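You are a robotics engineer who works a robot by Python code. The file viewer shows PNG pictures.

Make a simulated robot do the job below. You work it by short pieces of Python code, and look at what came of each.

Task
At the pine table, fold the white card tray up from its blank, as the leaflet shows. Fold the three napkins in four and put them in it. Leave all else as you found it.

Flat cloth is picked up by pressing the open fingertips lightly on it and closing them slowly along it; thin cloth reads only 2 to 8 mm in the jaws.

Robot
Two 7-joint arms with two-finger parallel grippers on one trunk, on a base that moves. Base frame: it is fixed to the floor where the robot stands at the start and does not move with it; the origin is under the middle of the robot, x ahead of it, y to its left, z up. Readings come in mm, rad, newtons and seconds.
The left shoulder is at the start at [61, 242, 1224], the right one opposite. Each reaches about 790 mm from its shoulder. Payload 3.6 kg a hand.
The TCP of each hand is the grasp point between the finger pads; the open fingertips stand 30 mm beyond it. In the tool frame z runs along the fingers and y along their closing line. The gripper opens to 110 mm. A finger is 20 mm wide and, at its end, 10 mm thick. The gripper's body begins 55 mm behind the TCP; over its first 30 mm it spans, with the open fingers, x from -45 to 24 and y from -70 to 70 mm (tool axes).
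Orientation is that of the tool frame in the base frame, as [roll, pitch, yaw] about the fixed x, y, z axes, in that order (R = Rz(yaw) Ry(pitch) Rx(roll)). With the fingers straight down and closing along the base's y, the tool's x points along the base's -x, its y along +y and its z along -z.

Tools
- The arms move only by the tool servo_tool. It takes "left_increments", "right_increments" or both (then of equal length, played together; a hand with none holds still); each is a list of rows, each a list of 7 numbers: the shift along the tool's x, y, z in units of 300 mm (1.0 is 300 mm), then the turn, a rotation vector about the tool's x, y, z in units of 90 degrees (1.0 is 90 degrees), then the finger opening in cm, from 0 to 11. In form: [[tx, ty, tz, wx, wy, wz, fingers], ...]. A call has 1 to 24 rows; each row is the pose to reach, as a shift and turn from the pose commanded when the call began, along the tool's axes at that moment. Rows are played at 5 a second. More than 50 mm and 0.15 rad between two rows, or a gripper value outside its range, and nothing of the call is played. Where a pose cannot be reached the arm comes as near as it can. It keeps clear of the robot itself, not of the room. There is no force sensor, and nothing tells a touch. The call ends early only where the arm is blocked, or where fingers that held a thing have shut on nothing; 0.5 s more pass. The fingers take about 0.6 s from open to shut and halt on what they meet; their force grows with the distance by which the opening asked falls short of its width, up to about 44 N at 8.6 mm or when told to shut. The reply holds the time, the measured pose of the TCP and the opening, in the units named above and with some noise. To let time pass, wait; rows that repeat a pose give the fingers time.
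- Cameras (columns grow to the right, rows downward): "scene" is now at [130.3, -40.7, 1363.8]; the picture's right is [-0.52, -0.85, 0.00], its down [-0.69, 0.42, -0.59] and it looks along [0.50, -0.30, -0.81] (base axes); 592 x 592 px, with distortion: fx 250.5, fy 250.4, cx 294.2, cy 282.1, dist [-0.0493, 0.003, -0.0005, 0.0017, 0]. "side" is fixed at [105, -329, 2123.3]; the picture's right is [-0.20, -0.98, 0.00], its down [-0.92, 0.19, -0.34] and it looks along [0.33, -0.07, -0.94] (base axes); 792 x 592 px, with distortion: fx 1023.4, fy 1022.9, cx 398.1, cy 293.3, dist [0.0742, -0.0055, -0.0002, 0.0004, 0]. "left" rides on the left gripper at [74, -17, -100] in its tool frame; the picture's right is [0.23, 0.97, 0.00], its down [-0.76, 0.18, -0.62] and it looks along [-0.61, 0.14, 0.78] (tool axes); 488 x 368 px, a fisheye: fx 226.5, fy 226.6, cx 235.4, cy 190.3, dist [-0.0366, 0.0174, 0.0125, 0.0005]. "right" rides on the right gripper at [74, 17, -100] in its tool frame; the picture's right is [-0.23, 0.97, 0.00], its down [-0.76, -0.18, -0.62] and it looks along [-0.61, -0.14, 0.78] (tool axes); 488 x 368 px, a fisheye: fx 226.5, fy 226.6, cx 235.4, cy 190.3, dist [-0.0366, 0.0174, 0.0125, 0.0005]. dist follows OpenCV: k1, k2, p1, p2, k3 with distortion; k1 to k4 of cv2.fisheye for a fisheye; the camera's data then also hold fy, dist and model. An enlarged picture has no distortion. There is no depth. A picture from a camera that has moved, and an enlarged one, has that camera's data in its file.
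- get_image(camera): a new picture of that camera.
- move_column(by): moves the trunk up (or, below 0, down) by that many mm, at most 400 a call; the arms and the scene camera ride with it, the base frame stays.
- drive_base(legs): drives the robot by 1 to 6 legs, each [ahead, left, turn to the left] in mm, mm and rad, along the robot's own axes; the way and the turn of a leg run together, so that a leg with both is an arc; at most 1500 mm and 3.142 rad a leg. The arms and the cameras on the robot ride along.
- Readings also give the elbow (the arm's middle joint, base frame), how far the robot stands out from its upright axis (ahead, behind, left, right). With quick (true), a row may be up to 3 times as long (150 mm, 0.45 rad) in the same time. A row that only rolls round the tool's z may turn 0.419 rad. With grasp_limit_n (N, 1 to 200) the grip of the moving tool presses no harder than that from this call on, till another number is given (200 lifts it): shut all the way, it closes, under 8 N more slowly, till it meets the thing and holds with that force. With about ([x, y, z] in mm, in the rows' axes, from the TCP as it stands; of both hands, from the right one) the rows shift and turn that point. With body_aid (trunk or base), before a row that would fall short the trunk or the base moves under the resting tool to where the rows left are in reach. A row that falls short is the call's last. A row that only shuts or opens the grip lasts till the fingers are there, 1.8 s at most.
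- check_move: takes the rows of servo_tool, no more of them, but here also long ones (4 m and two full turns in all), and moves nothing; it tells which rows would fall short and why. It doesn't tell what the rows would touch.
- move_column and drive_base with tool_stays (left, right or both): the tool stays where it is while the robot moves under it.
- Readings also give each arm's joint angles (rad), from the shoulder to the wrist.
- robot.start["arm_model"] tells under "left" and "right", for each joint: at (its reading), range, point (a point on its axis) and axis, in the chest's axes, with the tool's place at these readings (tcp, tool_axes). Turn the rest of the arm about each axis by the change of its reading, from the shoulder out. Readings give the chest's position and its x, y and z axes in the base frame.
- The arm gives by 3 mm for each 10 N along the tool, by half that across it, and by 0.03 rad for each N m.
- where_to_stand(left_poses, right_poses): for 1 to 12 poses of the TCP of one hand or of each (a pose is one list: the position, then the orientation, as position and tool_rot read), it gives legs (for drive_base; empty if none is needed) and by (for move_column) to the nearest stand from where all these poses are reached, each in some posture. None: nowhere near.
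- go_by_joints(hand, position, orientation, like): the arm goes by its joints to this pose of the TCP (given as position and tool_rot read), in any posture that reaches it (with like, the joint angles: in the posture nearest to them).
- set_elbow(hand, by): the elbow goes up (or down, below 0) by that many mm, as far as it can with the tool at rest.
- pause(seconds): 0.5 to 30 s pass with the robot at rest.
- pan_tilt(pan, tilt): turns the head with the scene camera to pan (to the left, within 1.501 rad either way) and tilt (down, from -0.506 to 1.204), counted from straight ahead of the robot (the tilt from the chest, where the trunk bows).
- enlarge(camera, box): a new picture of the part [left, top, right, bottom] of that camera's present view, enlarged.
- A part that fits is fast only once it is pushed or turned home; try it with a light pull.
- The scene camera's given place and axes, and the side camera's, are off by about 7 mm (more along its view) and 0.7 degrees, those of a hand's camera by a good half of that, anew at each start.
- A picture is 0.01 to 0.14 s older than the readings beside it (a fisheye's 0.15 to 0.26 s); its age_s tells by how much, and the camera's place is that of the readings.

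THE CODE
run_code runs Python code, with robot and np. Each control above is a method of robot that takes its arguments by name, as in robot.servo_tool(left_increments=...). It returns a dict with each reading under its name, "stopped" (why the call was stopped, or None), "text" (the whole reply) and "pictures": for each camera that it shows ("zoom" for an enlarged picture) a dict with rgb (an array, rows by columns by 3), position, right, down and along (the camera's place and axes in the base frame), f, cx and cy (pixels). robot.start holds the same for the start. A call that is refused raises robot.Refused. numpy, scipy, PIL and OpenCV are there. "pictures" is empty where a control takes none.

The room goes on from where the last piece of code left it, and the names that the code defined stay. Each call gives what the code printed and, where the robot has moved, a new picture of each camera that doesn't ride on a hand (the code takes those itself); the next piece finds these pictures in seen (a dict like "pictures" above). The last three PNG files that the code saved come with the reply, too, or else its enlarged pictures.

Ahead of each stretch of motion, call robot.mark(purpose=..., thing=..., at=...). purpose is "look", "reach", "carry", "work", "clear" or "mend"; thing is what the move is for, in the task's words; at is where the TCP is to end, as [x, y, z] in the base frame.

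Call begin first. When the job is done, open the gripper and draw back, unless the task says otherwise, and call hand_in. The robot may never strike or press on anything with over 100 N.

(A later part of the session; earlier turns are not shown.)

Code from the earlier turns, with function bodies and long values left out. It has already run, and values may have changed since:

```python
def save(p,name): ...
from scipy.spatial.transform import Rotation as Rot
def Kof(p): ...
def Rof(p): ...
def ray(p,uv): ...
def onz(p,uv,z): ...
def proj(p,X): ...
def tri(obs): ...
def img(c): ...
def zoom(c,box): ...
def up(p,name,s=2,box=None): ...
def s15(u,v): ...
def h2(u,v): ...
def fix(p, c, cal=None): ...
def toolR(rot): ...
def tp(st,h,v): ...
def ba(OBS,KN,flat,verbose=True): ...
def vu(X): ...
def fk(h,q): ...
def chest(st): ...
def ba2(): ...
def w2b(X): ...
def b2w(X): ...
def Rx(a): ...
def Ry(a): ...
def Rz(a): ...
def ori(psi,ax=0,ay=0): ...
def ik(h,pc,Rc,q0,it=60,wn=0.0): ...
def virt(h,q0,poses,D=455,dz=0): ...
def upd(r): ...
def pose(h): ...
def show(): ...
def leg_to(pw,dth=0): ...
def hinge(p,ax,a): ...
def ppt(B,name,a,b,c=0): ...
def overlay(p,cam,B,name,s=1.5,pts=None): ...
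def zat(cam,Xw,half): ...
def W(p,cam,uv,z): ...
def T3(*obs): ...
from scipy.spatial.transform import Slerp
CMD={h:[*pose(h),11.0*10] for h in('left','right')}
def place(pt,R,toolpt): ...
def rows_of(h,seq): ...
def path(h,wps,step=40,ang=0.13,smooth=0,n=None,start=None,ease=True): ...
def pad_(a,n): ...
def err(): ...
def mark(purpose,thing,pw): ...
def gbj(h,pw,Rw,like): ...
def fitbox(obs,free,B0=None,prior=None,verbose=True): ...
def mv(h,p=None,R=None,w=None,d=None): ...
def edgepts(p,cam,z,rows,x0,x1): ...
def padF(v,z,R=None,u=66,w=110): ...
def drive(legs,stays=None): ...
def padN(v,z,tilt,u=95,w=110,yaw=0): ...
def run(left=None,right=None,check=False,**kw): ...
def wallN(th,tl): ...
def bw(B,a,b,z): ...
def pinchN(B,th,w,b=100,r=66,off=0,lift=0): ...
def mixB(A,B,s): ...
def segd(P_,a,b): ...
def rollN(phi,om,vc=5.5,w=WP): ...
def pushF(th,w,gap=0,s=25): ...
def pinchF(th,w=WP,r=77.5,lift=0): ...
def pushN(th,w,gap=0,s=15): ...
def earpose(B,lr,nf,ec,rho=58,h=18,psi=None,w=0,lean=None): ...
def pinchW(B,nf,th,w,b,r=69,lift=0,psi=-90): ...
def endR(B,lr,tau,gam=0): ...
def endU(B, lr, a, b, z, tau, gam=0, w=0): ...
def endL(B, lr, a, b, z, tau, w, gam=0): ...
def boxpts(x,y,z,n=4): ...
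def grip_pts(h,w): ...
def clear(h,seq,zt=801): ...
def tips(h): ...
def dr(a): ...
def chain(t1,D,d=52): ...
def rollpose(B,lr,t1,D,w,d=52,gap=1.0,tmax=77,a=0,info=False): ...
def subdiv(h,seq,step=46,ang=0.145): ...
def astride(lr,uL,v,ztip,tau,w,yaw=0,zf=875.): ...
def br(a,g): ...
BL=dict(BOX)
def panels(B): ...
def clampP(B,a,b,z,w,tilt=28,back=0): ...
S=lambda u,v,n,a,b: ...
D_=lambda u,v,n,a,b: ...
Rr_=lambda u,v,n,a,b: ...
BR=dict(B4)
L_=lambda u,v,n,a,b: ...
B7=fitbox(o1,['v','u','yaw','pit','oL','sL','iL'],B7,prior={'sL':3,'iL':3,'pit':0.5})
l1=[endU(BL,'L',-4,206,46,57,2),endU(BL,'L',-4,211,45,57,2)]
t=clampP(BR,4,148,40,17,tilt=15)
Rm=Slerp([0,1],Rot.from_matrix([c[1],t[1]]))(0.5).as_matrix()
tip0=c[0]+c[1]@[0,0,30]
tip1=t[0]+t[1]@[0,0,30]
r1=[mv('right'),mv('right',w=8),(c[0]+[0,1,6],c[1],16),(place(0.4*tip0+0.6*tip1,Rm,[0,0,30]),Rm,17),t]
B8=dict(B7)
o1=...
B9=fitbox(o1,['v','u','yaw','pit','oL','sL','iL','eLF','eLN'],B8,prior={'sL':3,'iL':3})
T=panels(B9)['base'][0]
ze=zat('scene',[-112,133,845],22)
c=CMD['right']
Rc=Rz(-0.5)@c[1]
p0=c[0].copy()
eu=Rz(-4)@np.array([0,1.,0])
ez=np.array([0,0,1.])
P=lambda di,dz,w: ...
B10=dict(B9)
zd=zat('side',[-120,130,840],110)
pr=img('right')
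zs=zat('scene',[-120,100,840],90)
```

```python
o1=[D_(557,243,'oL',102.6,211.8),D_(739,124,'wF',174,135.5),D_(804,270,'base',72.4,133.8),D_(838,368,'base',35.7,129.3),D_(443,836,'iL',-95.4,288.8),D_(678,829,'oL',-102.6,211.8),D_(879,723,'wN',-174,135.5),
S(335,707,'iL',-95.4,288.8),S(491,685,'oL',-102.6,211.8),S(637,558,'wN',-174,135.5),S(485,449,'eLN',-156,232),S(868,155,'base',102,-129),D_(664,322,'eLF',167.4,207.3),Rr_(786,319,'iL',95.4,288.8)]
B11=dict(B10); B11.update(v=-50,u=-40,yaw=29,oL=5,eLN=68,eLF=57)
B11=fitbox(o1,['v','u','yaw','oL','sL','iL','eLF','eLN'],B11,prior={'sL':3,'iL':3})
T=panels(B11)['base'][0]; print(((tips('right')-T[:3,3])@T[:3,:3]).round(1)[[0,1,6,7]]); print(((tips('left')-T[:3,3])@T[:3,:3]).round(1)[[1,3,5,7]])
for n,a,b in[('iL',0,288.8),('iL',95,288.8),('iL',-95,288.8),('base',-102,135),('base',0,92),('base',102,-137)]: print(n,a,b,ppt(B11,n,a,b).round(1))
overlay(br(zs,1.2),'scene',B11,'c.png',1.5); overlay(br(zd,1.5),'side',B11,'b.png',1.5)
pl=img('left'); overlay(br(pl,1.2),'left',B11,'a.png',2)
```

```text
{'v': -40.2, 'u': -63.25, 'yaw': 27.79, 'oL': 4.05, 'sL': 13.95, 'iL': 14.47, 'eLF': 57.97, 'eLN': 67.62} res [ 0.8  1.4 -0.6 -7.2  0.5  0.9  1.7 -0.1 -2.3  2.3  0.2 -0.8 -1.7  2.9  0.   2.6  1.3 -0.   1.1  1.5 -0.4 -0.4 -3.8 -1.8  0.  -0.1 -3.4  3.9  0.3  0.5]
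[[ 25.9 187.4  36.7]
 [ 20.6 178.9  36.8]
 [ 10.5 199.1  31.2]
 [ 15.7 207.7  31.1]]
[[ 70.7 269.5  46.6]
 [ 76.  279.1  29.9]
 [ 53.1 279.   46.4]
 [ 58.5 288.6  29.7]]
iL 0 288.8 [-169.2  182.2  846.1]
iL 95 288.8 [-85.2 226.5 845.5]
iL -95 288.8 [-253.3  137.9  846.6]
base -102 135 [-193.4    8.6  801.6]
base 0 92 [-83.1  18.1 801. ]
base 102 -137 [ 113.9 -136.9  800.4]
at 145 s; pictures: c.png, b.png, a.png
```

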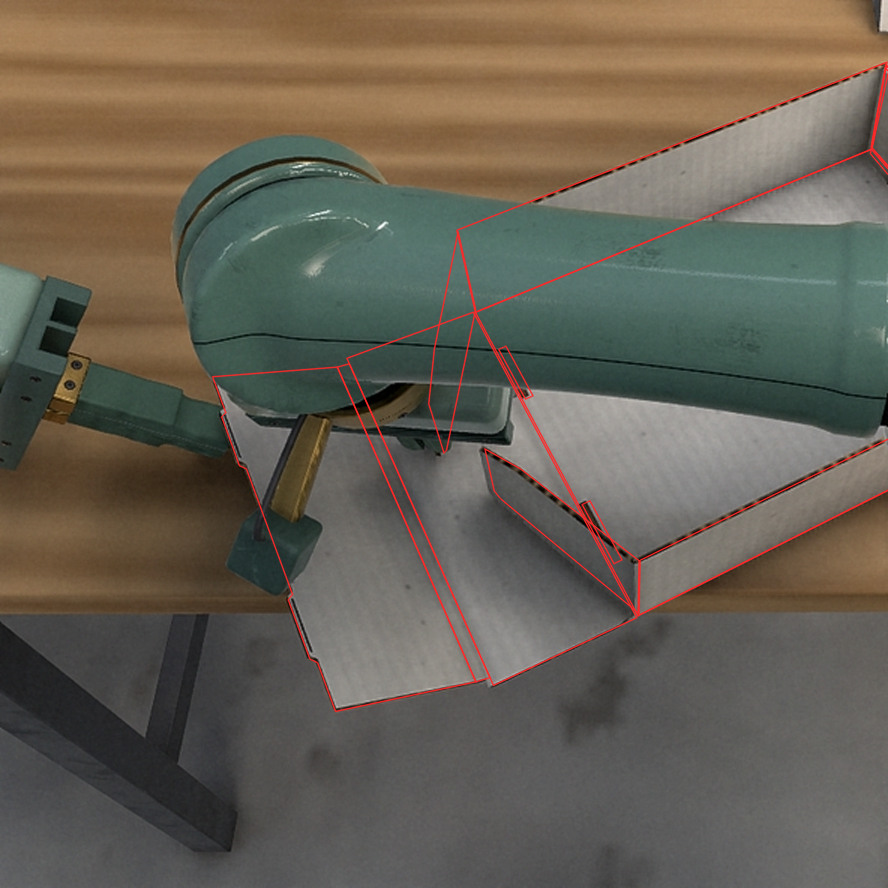

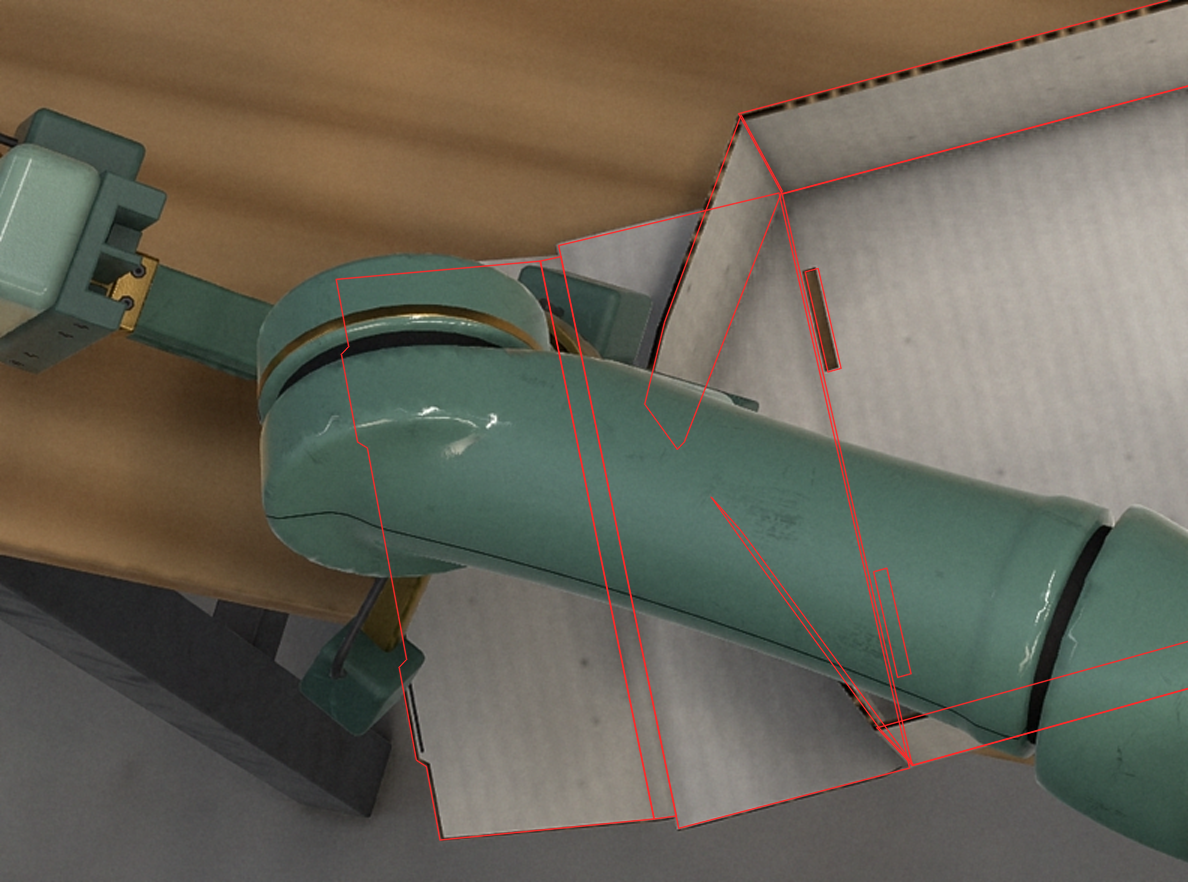

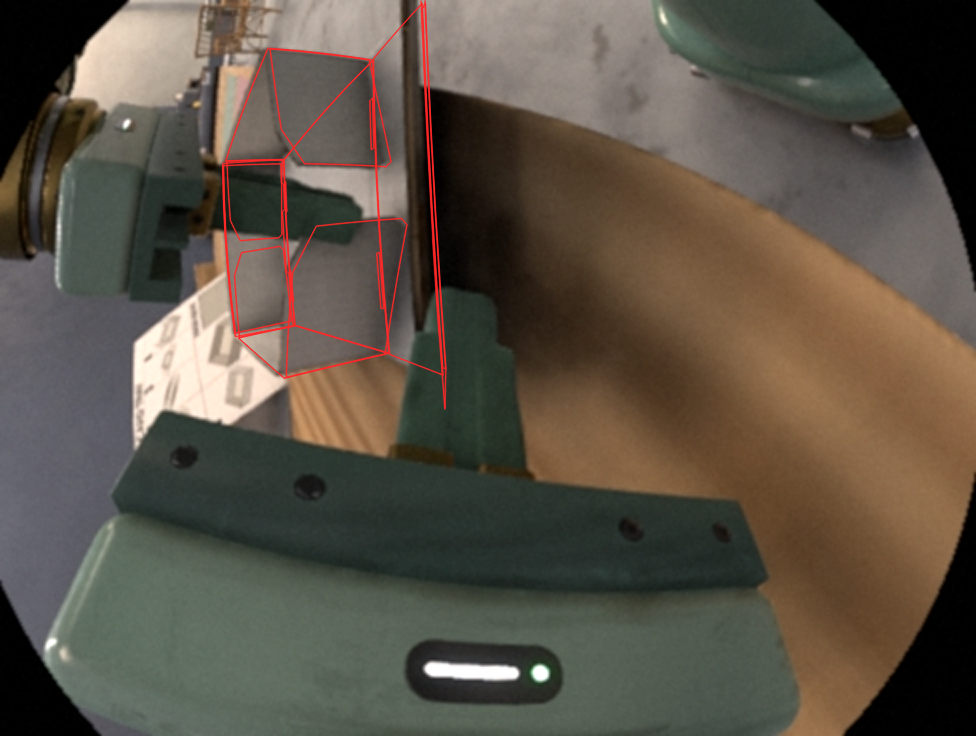

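```python
BL=dict(B11); BL['z']=801.5
def flapP(B,t1,D,d,w,a=-10,tau=None):
    P0,P1,P2,U=chain(t1,D,d); U=P2+d*dr(t1+D)
    R=endR(B,'L',90-(t1+D) if tau is None else tau); return (place(bw(B,a,U[0],B['z']+U[1]),R,[0,0,30]),R,w)
c=CMD['left']; tgt=flapP(BL,4,24,86,26,tau=61)
w1=(c[0]-c[1][:,2]*32+[0,0,-4],c[1],0)
Rm=Slerp([0,1],Rot.from_matrix([c[1],tgt[1]]))(0.6).as_matrix()
w2=(place(bw(BL,35,312,801.5+50),Rm,[0,0,30]),Rm,20)
seqL=path('left',[w1,w2,tgt],smooth=15,step=32); clear('left',seqL)
Tb=panels(B11)['base'][0]; print([((p+R@[0,0,30]-Tb[:3,3])@Tb[:3,:3]).round().tolist() for p,R,w in seqL])
mark('reach','edge of the left end flap',tgt[0])
run(left=seqL,quiet=True); err()
B12=dict(B11); B12.update(sL=11.5,iL=11.5)
pl=img('left'); overlay(br(pl,1.2),'left',B12,'a.png',2,pts=tips('left'))
zs=zat('scene',[-170,170,840],45); overlay(br(zs,1.2),'scene',B12,'c.png',1.5,pts=tips('left'))
pr=img('right'); overlay(br(pr,1.2),'right',B12,'b.png',2,pts=tips('left'))
```

```text
clearance to table (fingers, body): [(38, 37), (39, 40), (36, 38), (32, 36), (29, 33), (26, 41)]
[[73.0, 298.0, 47.0], [66.0, 306.0, 51.0], [49.0, 309.0, 51.0], [31.0, 310.0, 50.0], [10.0, 302.0, 49.0], [-10.0, 294.0, 47.0]]
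left [-198.5  214.8  863.4] err [-0.1 -0.8  0.8] [ 0.31  0.03 -0.34] w 25.7 q [ 0.12  1.23 -0.79  2.06  2.16 -0.3   0.25]
right [-122.5  117.5  862.1] err [-1.1  0.5  2.1] [-0.34 -0.51  0.24] w 2.0 q [ 1.11 -0.16 -1.51  1.33  1.33 -1.91  2.16]
at 147 s; pictures: scene, side, a.png, c.png, b.png
```

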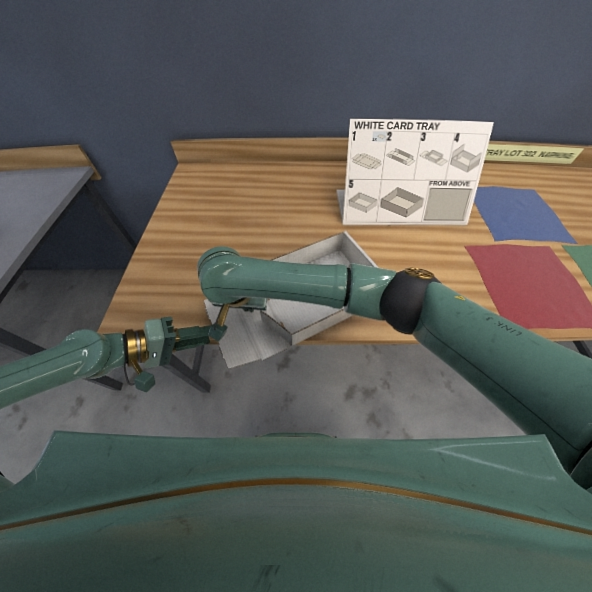

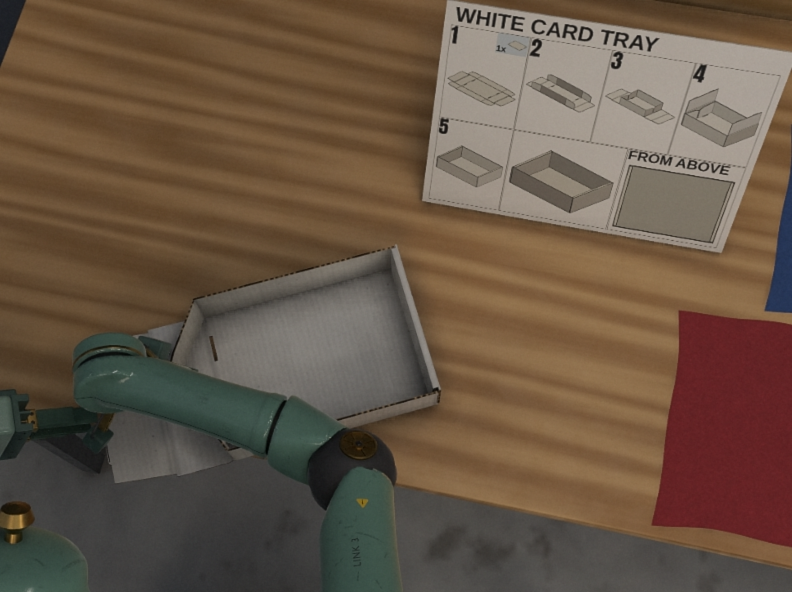

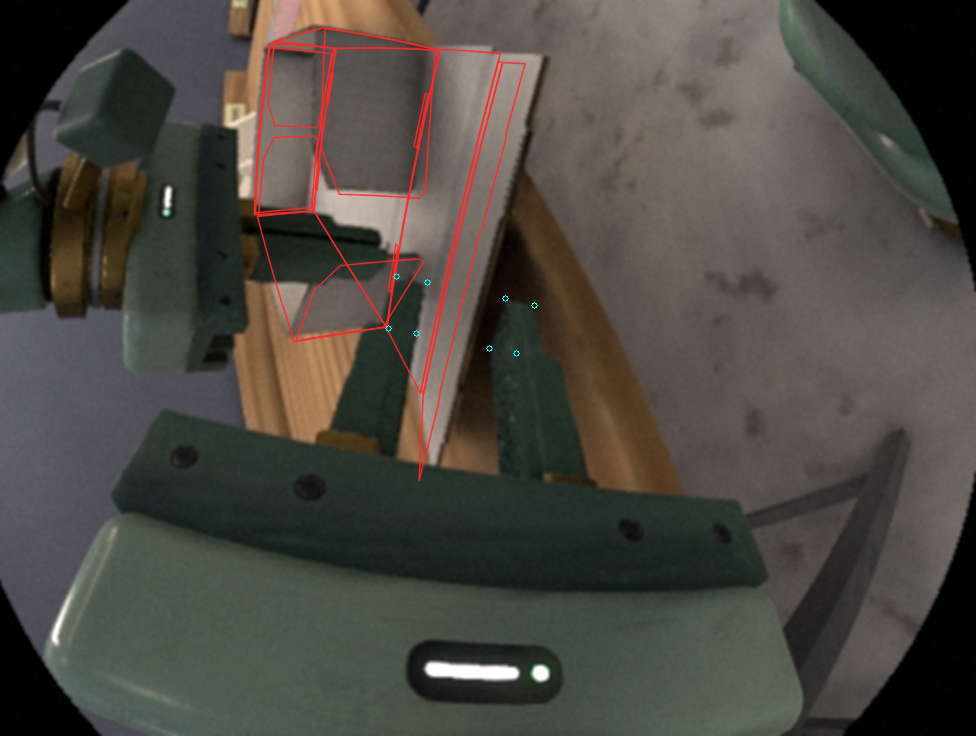

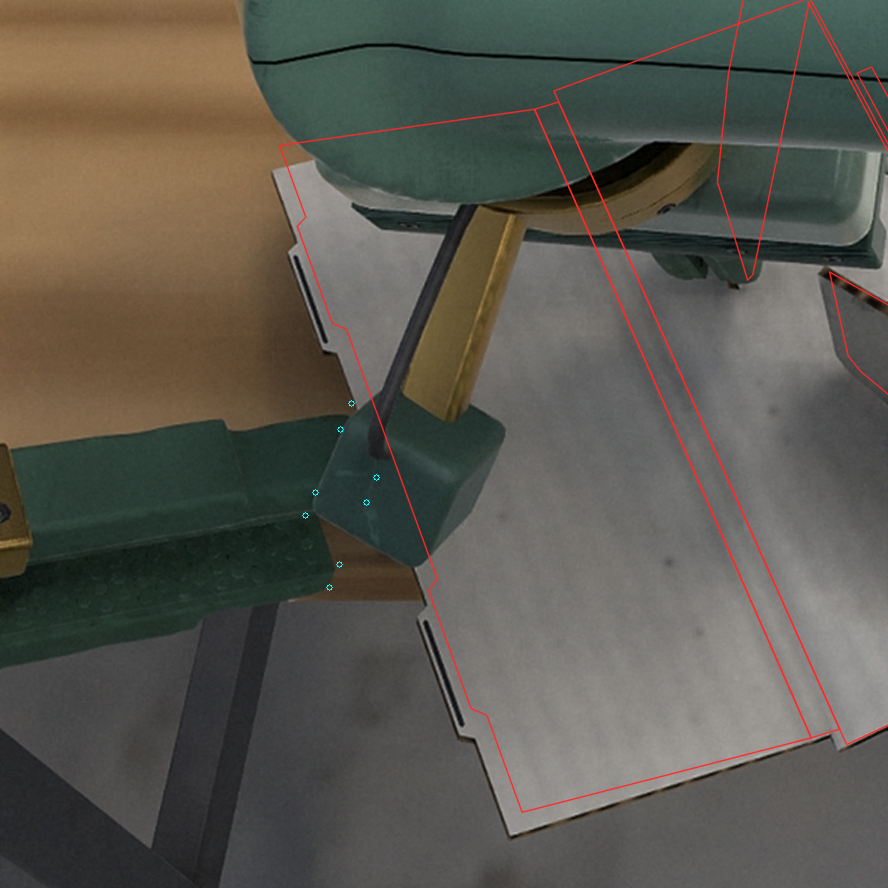

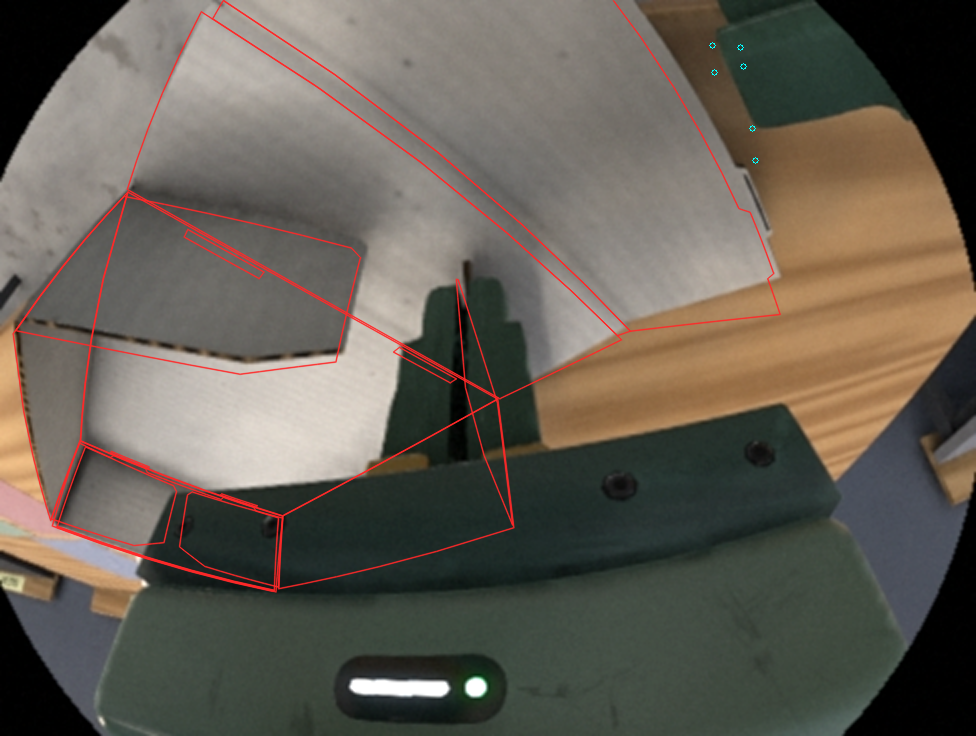

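```python
seq=[flapP(BL,4,18,80,26,a=-12,tau=63),flapP(BL,4,18,64,24,a=-14,tau=64),flapP(BL,4,19,49,20,a=-14,tau=64),flapP(BL,4,20,49,9,a=-14,tau=64),flapP(BL,4,21,49,0,a=-14,tau=64)]
clear('left',seq); mark('reach','edge of the left end flap',seq[-1][0])
run(left=seq,quiet=True,grasp_limit_n=15); err()
B12.update(sL=10.5,iL=10.5)
pl=img('left'); overlay(br(pl,1.2),'left',B12,'a.png',2,pts=tips('left'))
zs=zat('scene',[-170,170,840],45); overlay(br(zs,1.2),'scene',B12,'c.png',1.5,pts=tips('left'))
```

```text
clearance to table (fingers, body): [(15, 32), (10, 24), (7, 16), (13, 16), (18, 16)]
left [-187.2  186.2  842.6] err [ 0.4 -0.4  1.2] [-0.03 -0.02 -0.34] w 2.0 q [ 0.14  1.08 -0.81  1.97  2.14 -0.32  0.21]
right [-122.6  117.6  861.9] err [-1.2  0.6  1.9] [-0.34 -0.39  0.24] w 2.0 q [ 1.11 -0.16 -1.51  1.33  1.33 -1.91  2.15]
at 149 s; pictures: scene, side, a.png, c.png
```

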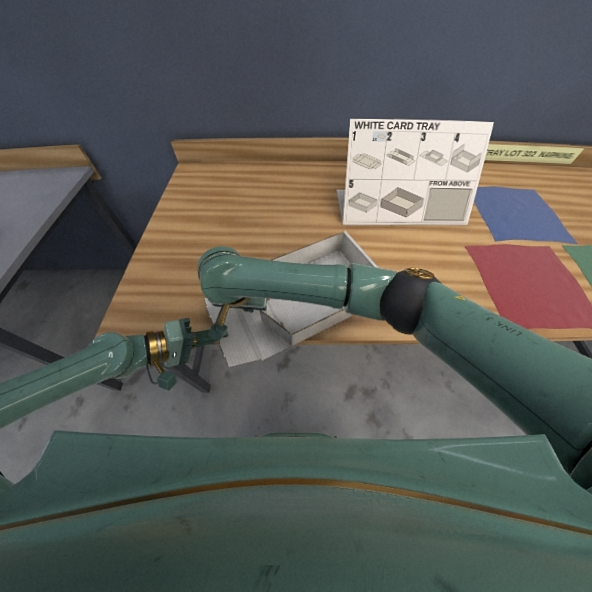

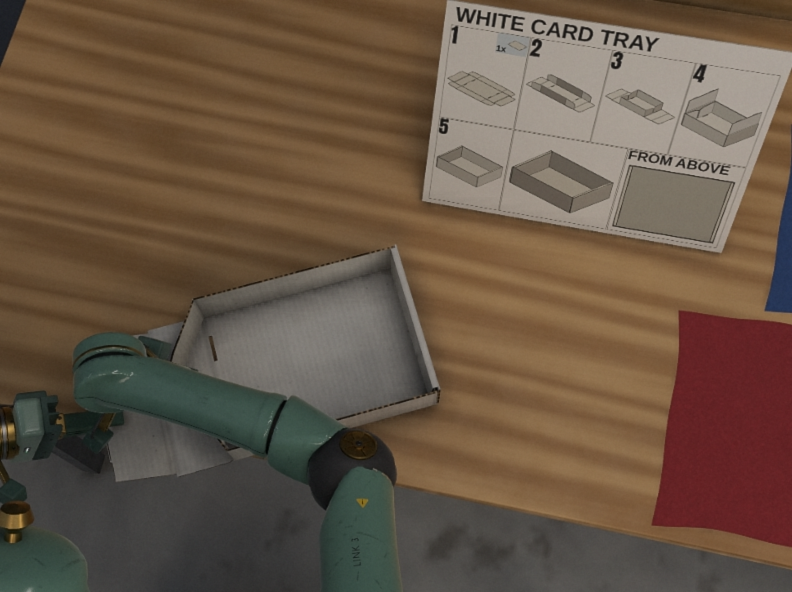

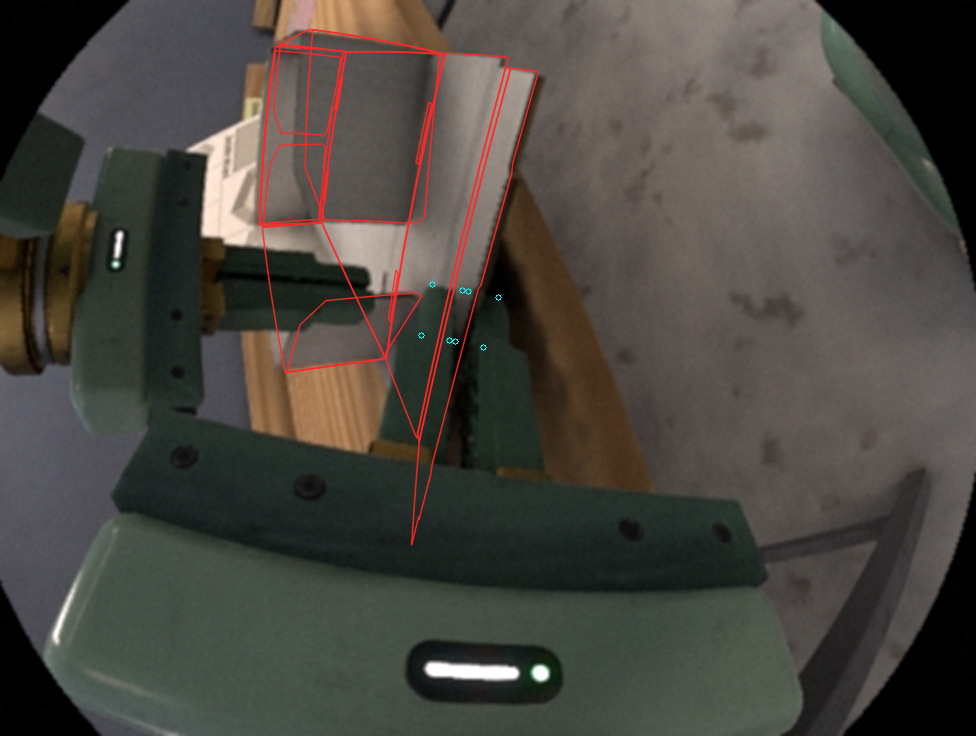

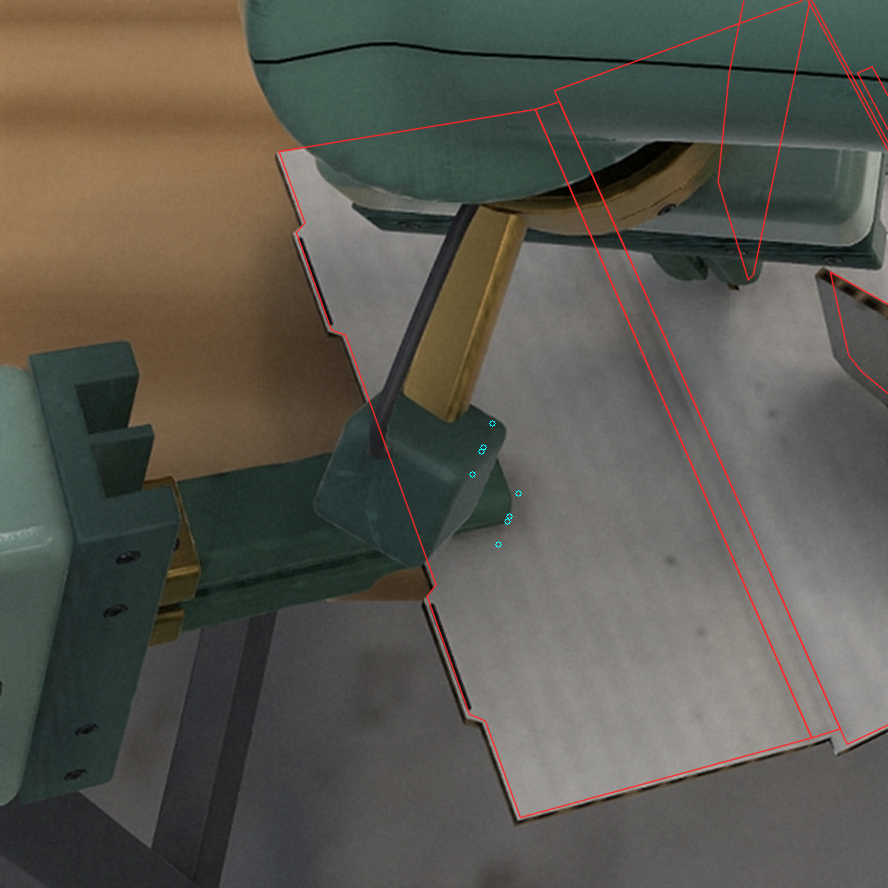

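```python
BR=dict(B11); BR.update(v=B11['v']-2.5,u=B11['u']+2)
def spread(B,b,z,w,tilt=20,a=0):
    R=Rz(B['yaw'])@ori(90,tilt,0); return (place(bw(B,a,b,801+z),R,[0,0,30]),R,w)
c=CMD['right']; zc=c[1][:,2]
s0=[mv('right',d=[0,0,2],w=12),mv('right',d=[0,-4,6],w=30),(c[0]-zc*30+[0,-4,6],c[1],30)]
top=spread(BR,186,82,56); tgt=spread(BR,205,27,56)
Rm=Slerp([0,1],Rot.from_matrix([c[1],top[1]]))
s1=path('right',[(place(bw(BR,6,186,801+88),Rm(0.12).as_matrix(),[0,0,30]),Rm(0.12).as_matrix(),34),(place(bw(BR,0,184,801+88),Rm(0.9).as_matrix(),[0,0,30]),Rm(0.9).as_matrix(),56),spread(BR,192,66,56),tgt],start=s0[-1],ang=0.146,ease=False,step=30)
seqR=s0+s1; print(len(seqR),[((p+R@[0,0,30]-Tb[:3,3])@Tb[:3,:3]).round().astype(int).tolist() for p,R,w in seqR])
run(right=seqR[2:]+[spread(BR,160,15,56),spread(BR,121,0,56)],check=True)
```

```text
19 [[19, 193, 32], [17, 190, 36], [10, 194, 65], [7, 191, 78], [4, 189, 88], [5, 189, 88], [5, 189, 88], [5, 189, 88], [5, 189, 88], [4, 189, 88], [3, 189, 88], [3, 189, 88], [2, 189, 88], [1, 188, 88], [0, 188, 88], [-2, 187, 88], [-2, 192, 75], [-2, 198, 55], [-1, 208, 27]]
19 rows: every row is in reach
at 149 s; pictures: scene, side
```

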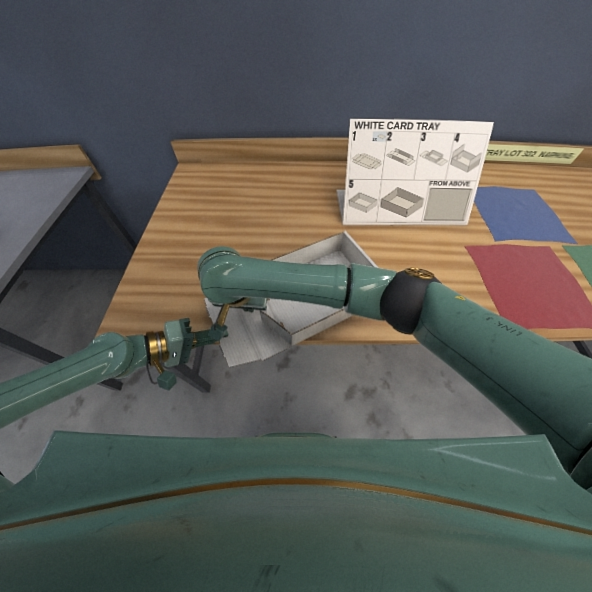

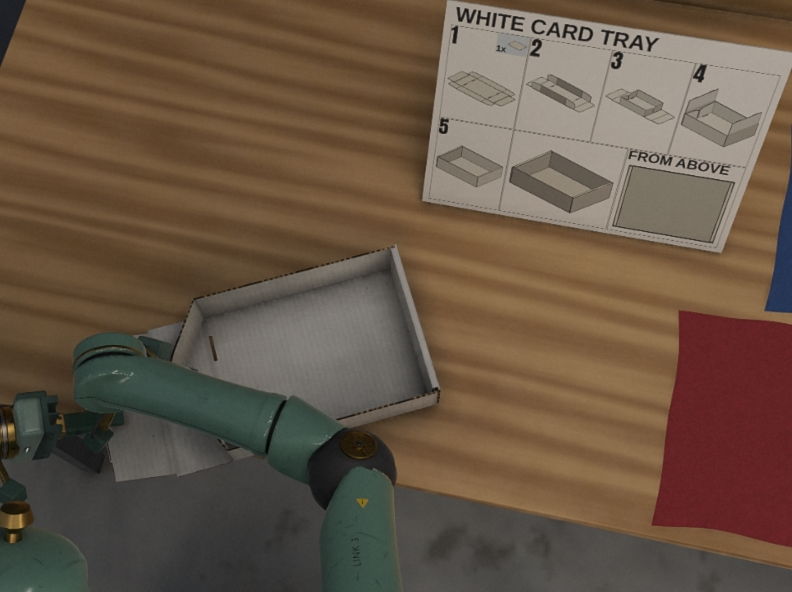

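```python
mark('reach','the two left ears of the tray',seqR[-3][0])
run(right=seqR[:-2],quiet=True); err()
B12.update(eLF=66)
pr=img('right'); overlay(br(pr,1.2),'right',B12,'b.png',2,pts=tips('right'))
pl=img('left'); overlay(br(pl,1.2),'left',B12,'a.png',2,pts=tips('right'))
zs=zat('scene',[-110,80,840],60); overlay(br(zs,1.2),'scene',B12,'c.png',1.5,pts=tips('right'))
```

```text
left [-187.1  186.1  842.4] err [ 0.6 -0.5  1. ] [-0.23  0.01 -0.34] w 2.3 q [ 0.13  1.08 -0.8   1.97  2.15 -0.32  0.2 ]
right [-126.8   95.9  904.9] err [-0.2 -0.3  0.3] [-0.05  0.01 -0.03] w 54.1 q [ 1.13  0.06 -1.3   1.44  1.74 -1.72 -0.17]
at 153 s; pictures: scene, side, b.png, a.png, c.png
```

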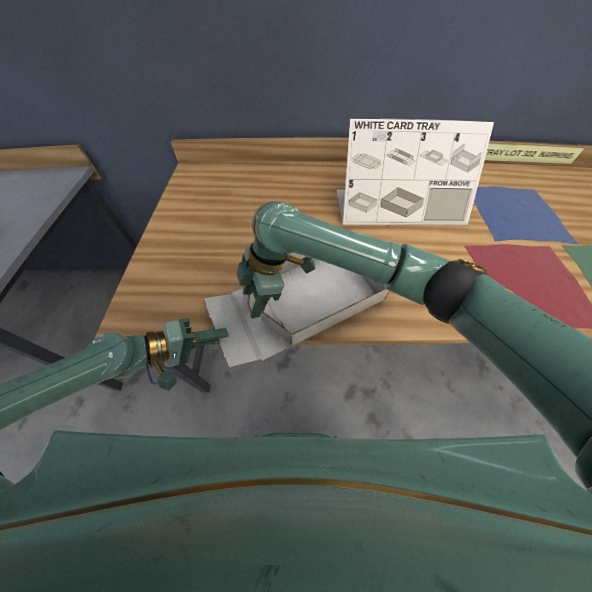

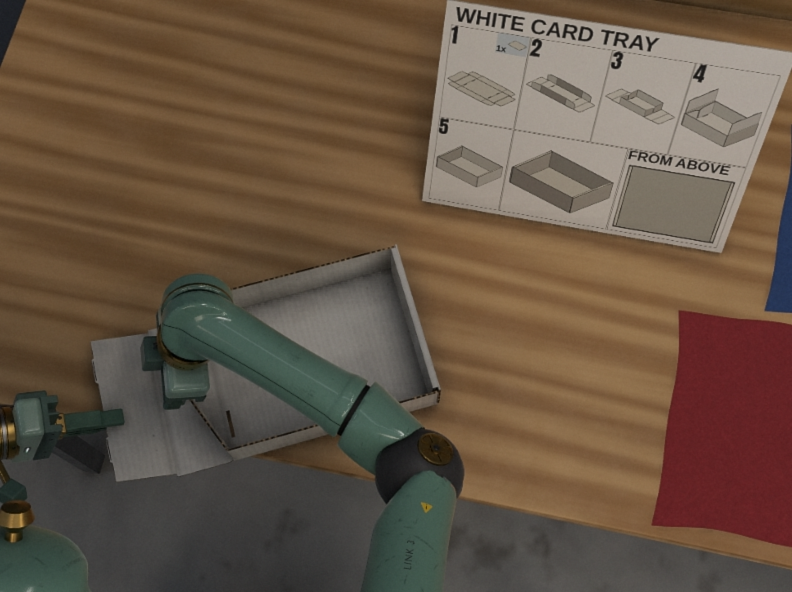

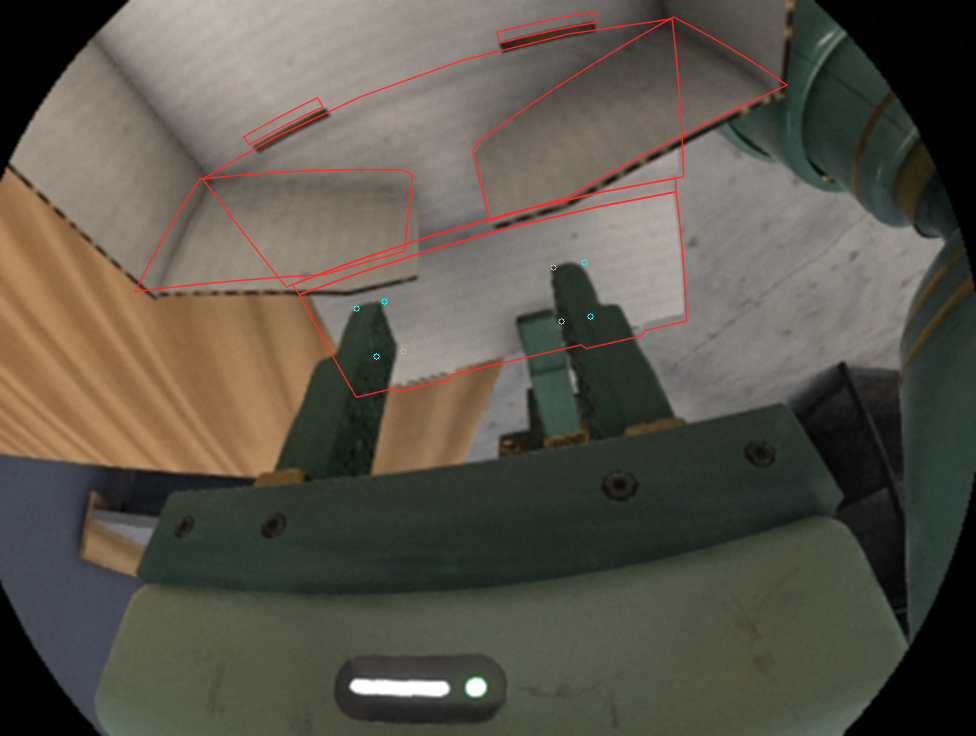

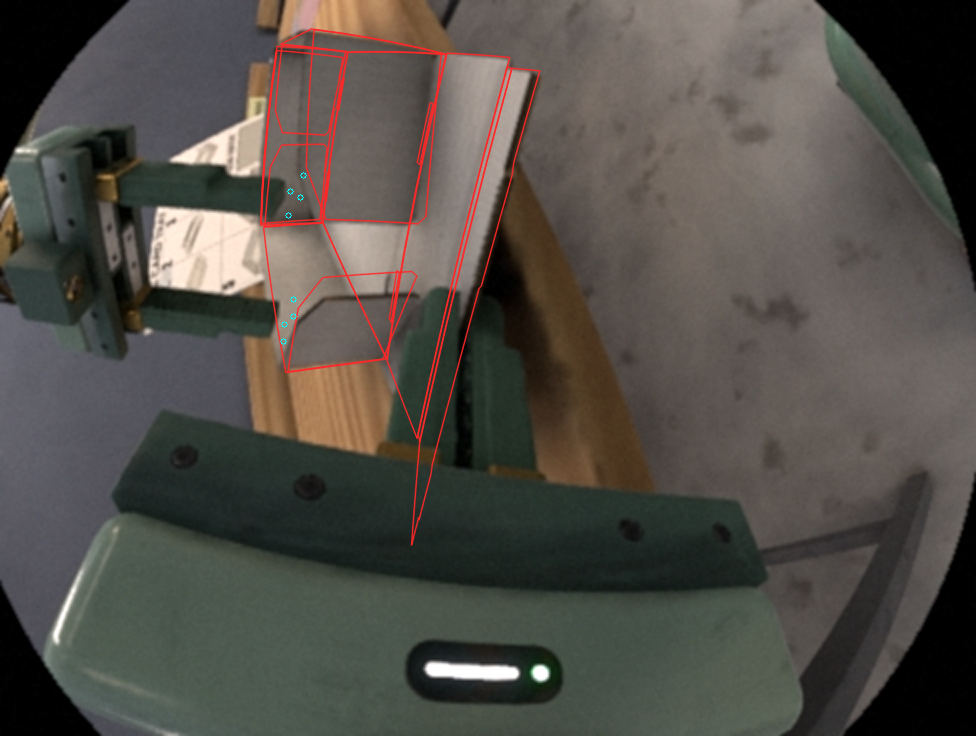

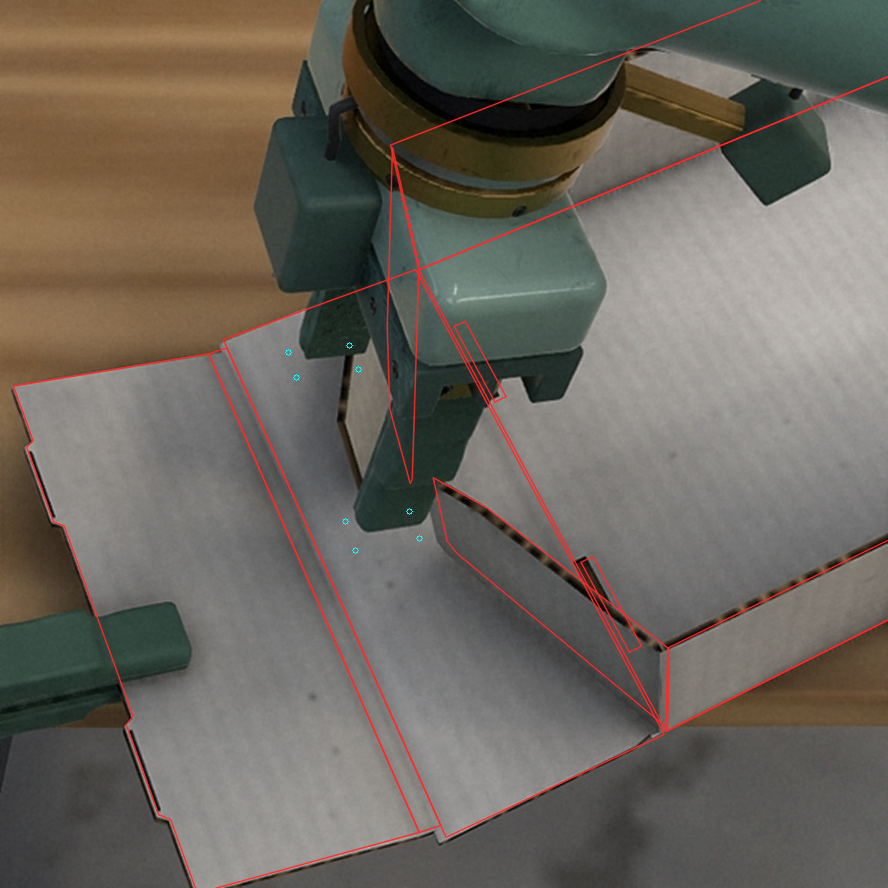

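```python
seq=[spread(BR,b,z,56) for b,z in[(209,62),(213,34),(195,20),(170,13),(146,8),(128,5),(123,3),(123,-1)]]
mark('work','the two left ears: push them in, and hold the tray down',seq[-1][0])
run(right=seq,quiet=True); err()
B12.update(eLF=124,eLN=124)
pl=img('left'); overlay(br(pl,1.2),'left',B12,'a.png',2,pts=tips('right'))
zs=zat('scene',[-110,80,840],60); overlay(br(zs,1.2),'scene',B12,'c.png',1.5,pts=tips('right'))
```

```text
left [-187.2  185.8  842.4] err [ 0.5 -0.8  1. ] [-0.34 -0.05 -0.34] w 2.3 q [ 0.13  1.07 -0.8   1.97  2.15 -0.33  0.19]
right [-95.1  38.5 831.8] err [0.2 0.  3.6] [ 0.21  0.21 -0.13] w 53.8 q [ 1.02  0.14 -1.26  1.27  1.68 -1.62 -0.56]
at 155 s; pictures: scene, side, a.png, c.png
```

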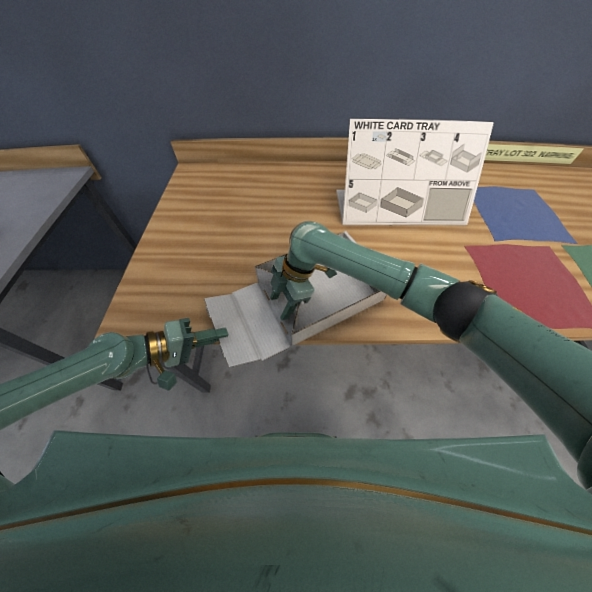

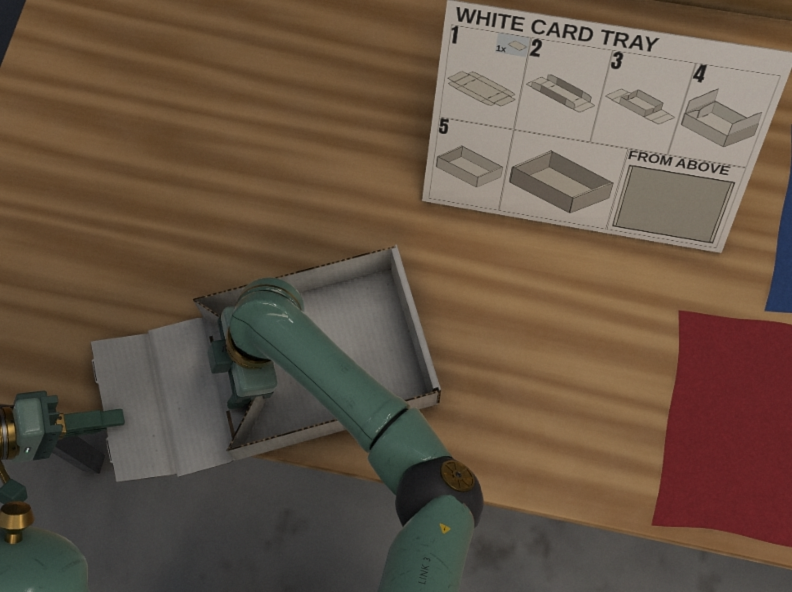

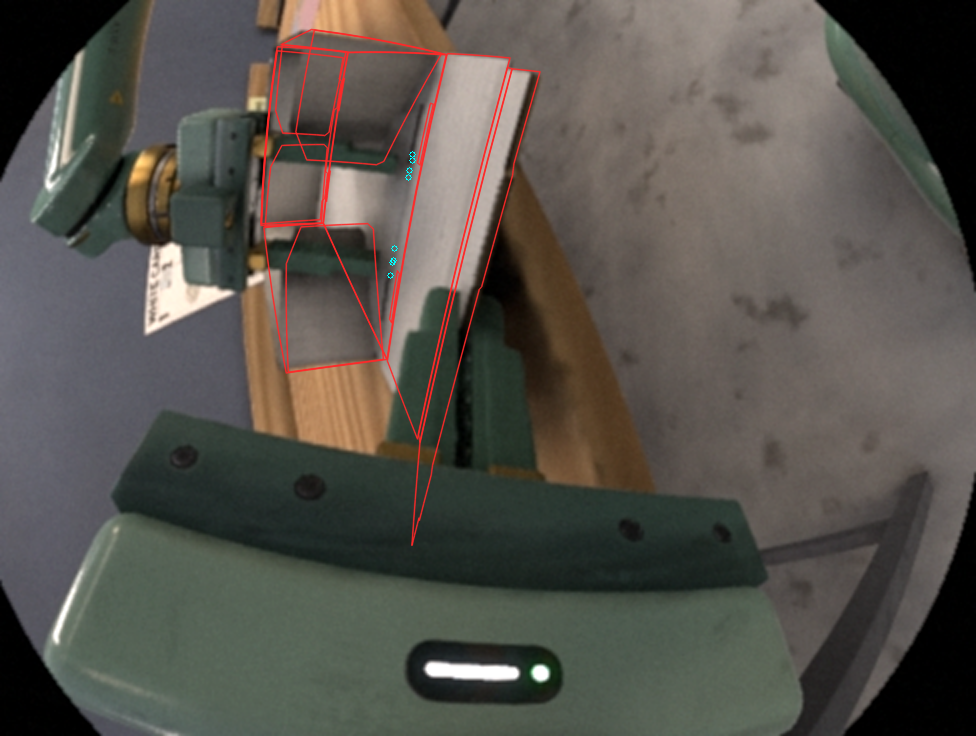

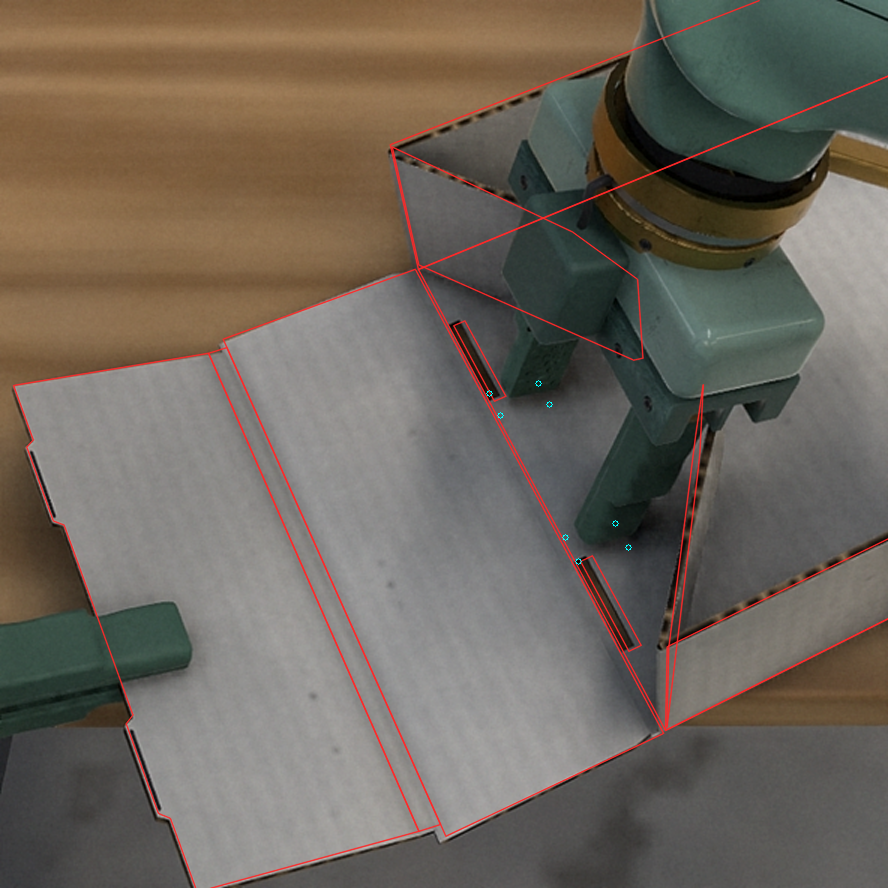

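```python
seq=[flapP(BL,t,D,49,0,a=-14) for t,D in[(10,22),(17,23),(24,24),(31,25),(38,26),(44,28),(50,29),(55,30)]]
mark('work','left end wall of the tray: raise it',seq[-1][0])
run(left=seq,quiet=True); err()
B12.update(oL=55,sL=15,iL=15)
zs=zat('scene',[-120,90,860],70); overlay(br(zs,1.2),'scene',B12,'c.png',1.5,pts=tips('left'))
pl=img('left'); overlay(br(pl,1.2),'left',B12,'a.png',2)
```

```text
left [-140.5   98.9  948.6] err [0.3 1.2 1.7] [ 0.27 -0.05  0.23] w 2.3 q [ 1.29  0.58 -1.41  2.02  1.84 -1.92  2.5 ]
right [-95.3  37.5 831.6] err [-0.  -1.   3.4] [-0.04  0.07 -0.13] w 53.5 q [ 1.02  0.14 -1.26  1.27  1.67 -1.62 -0.56]
at 157 s; pictures: scene, side, c.png, a.png
```

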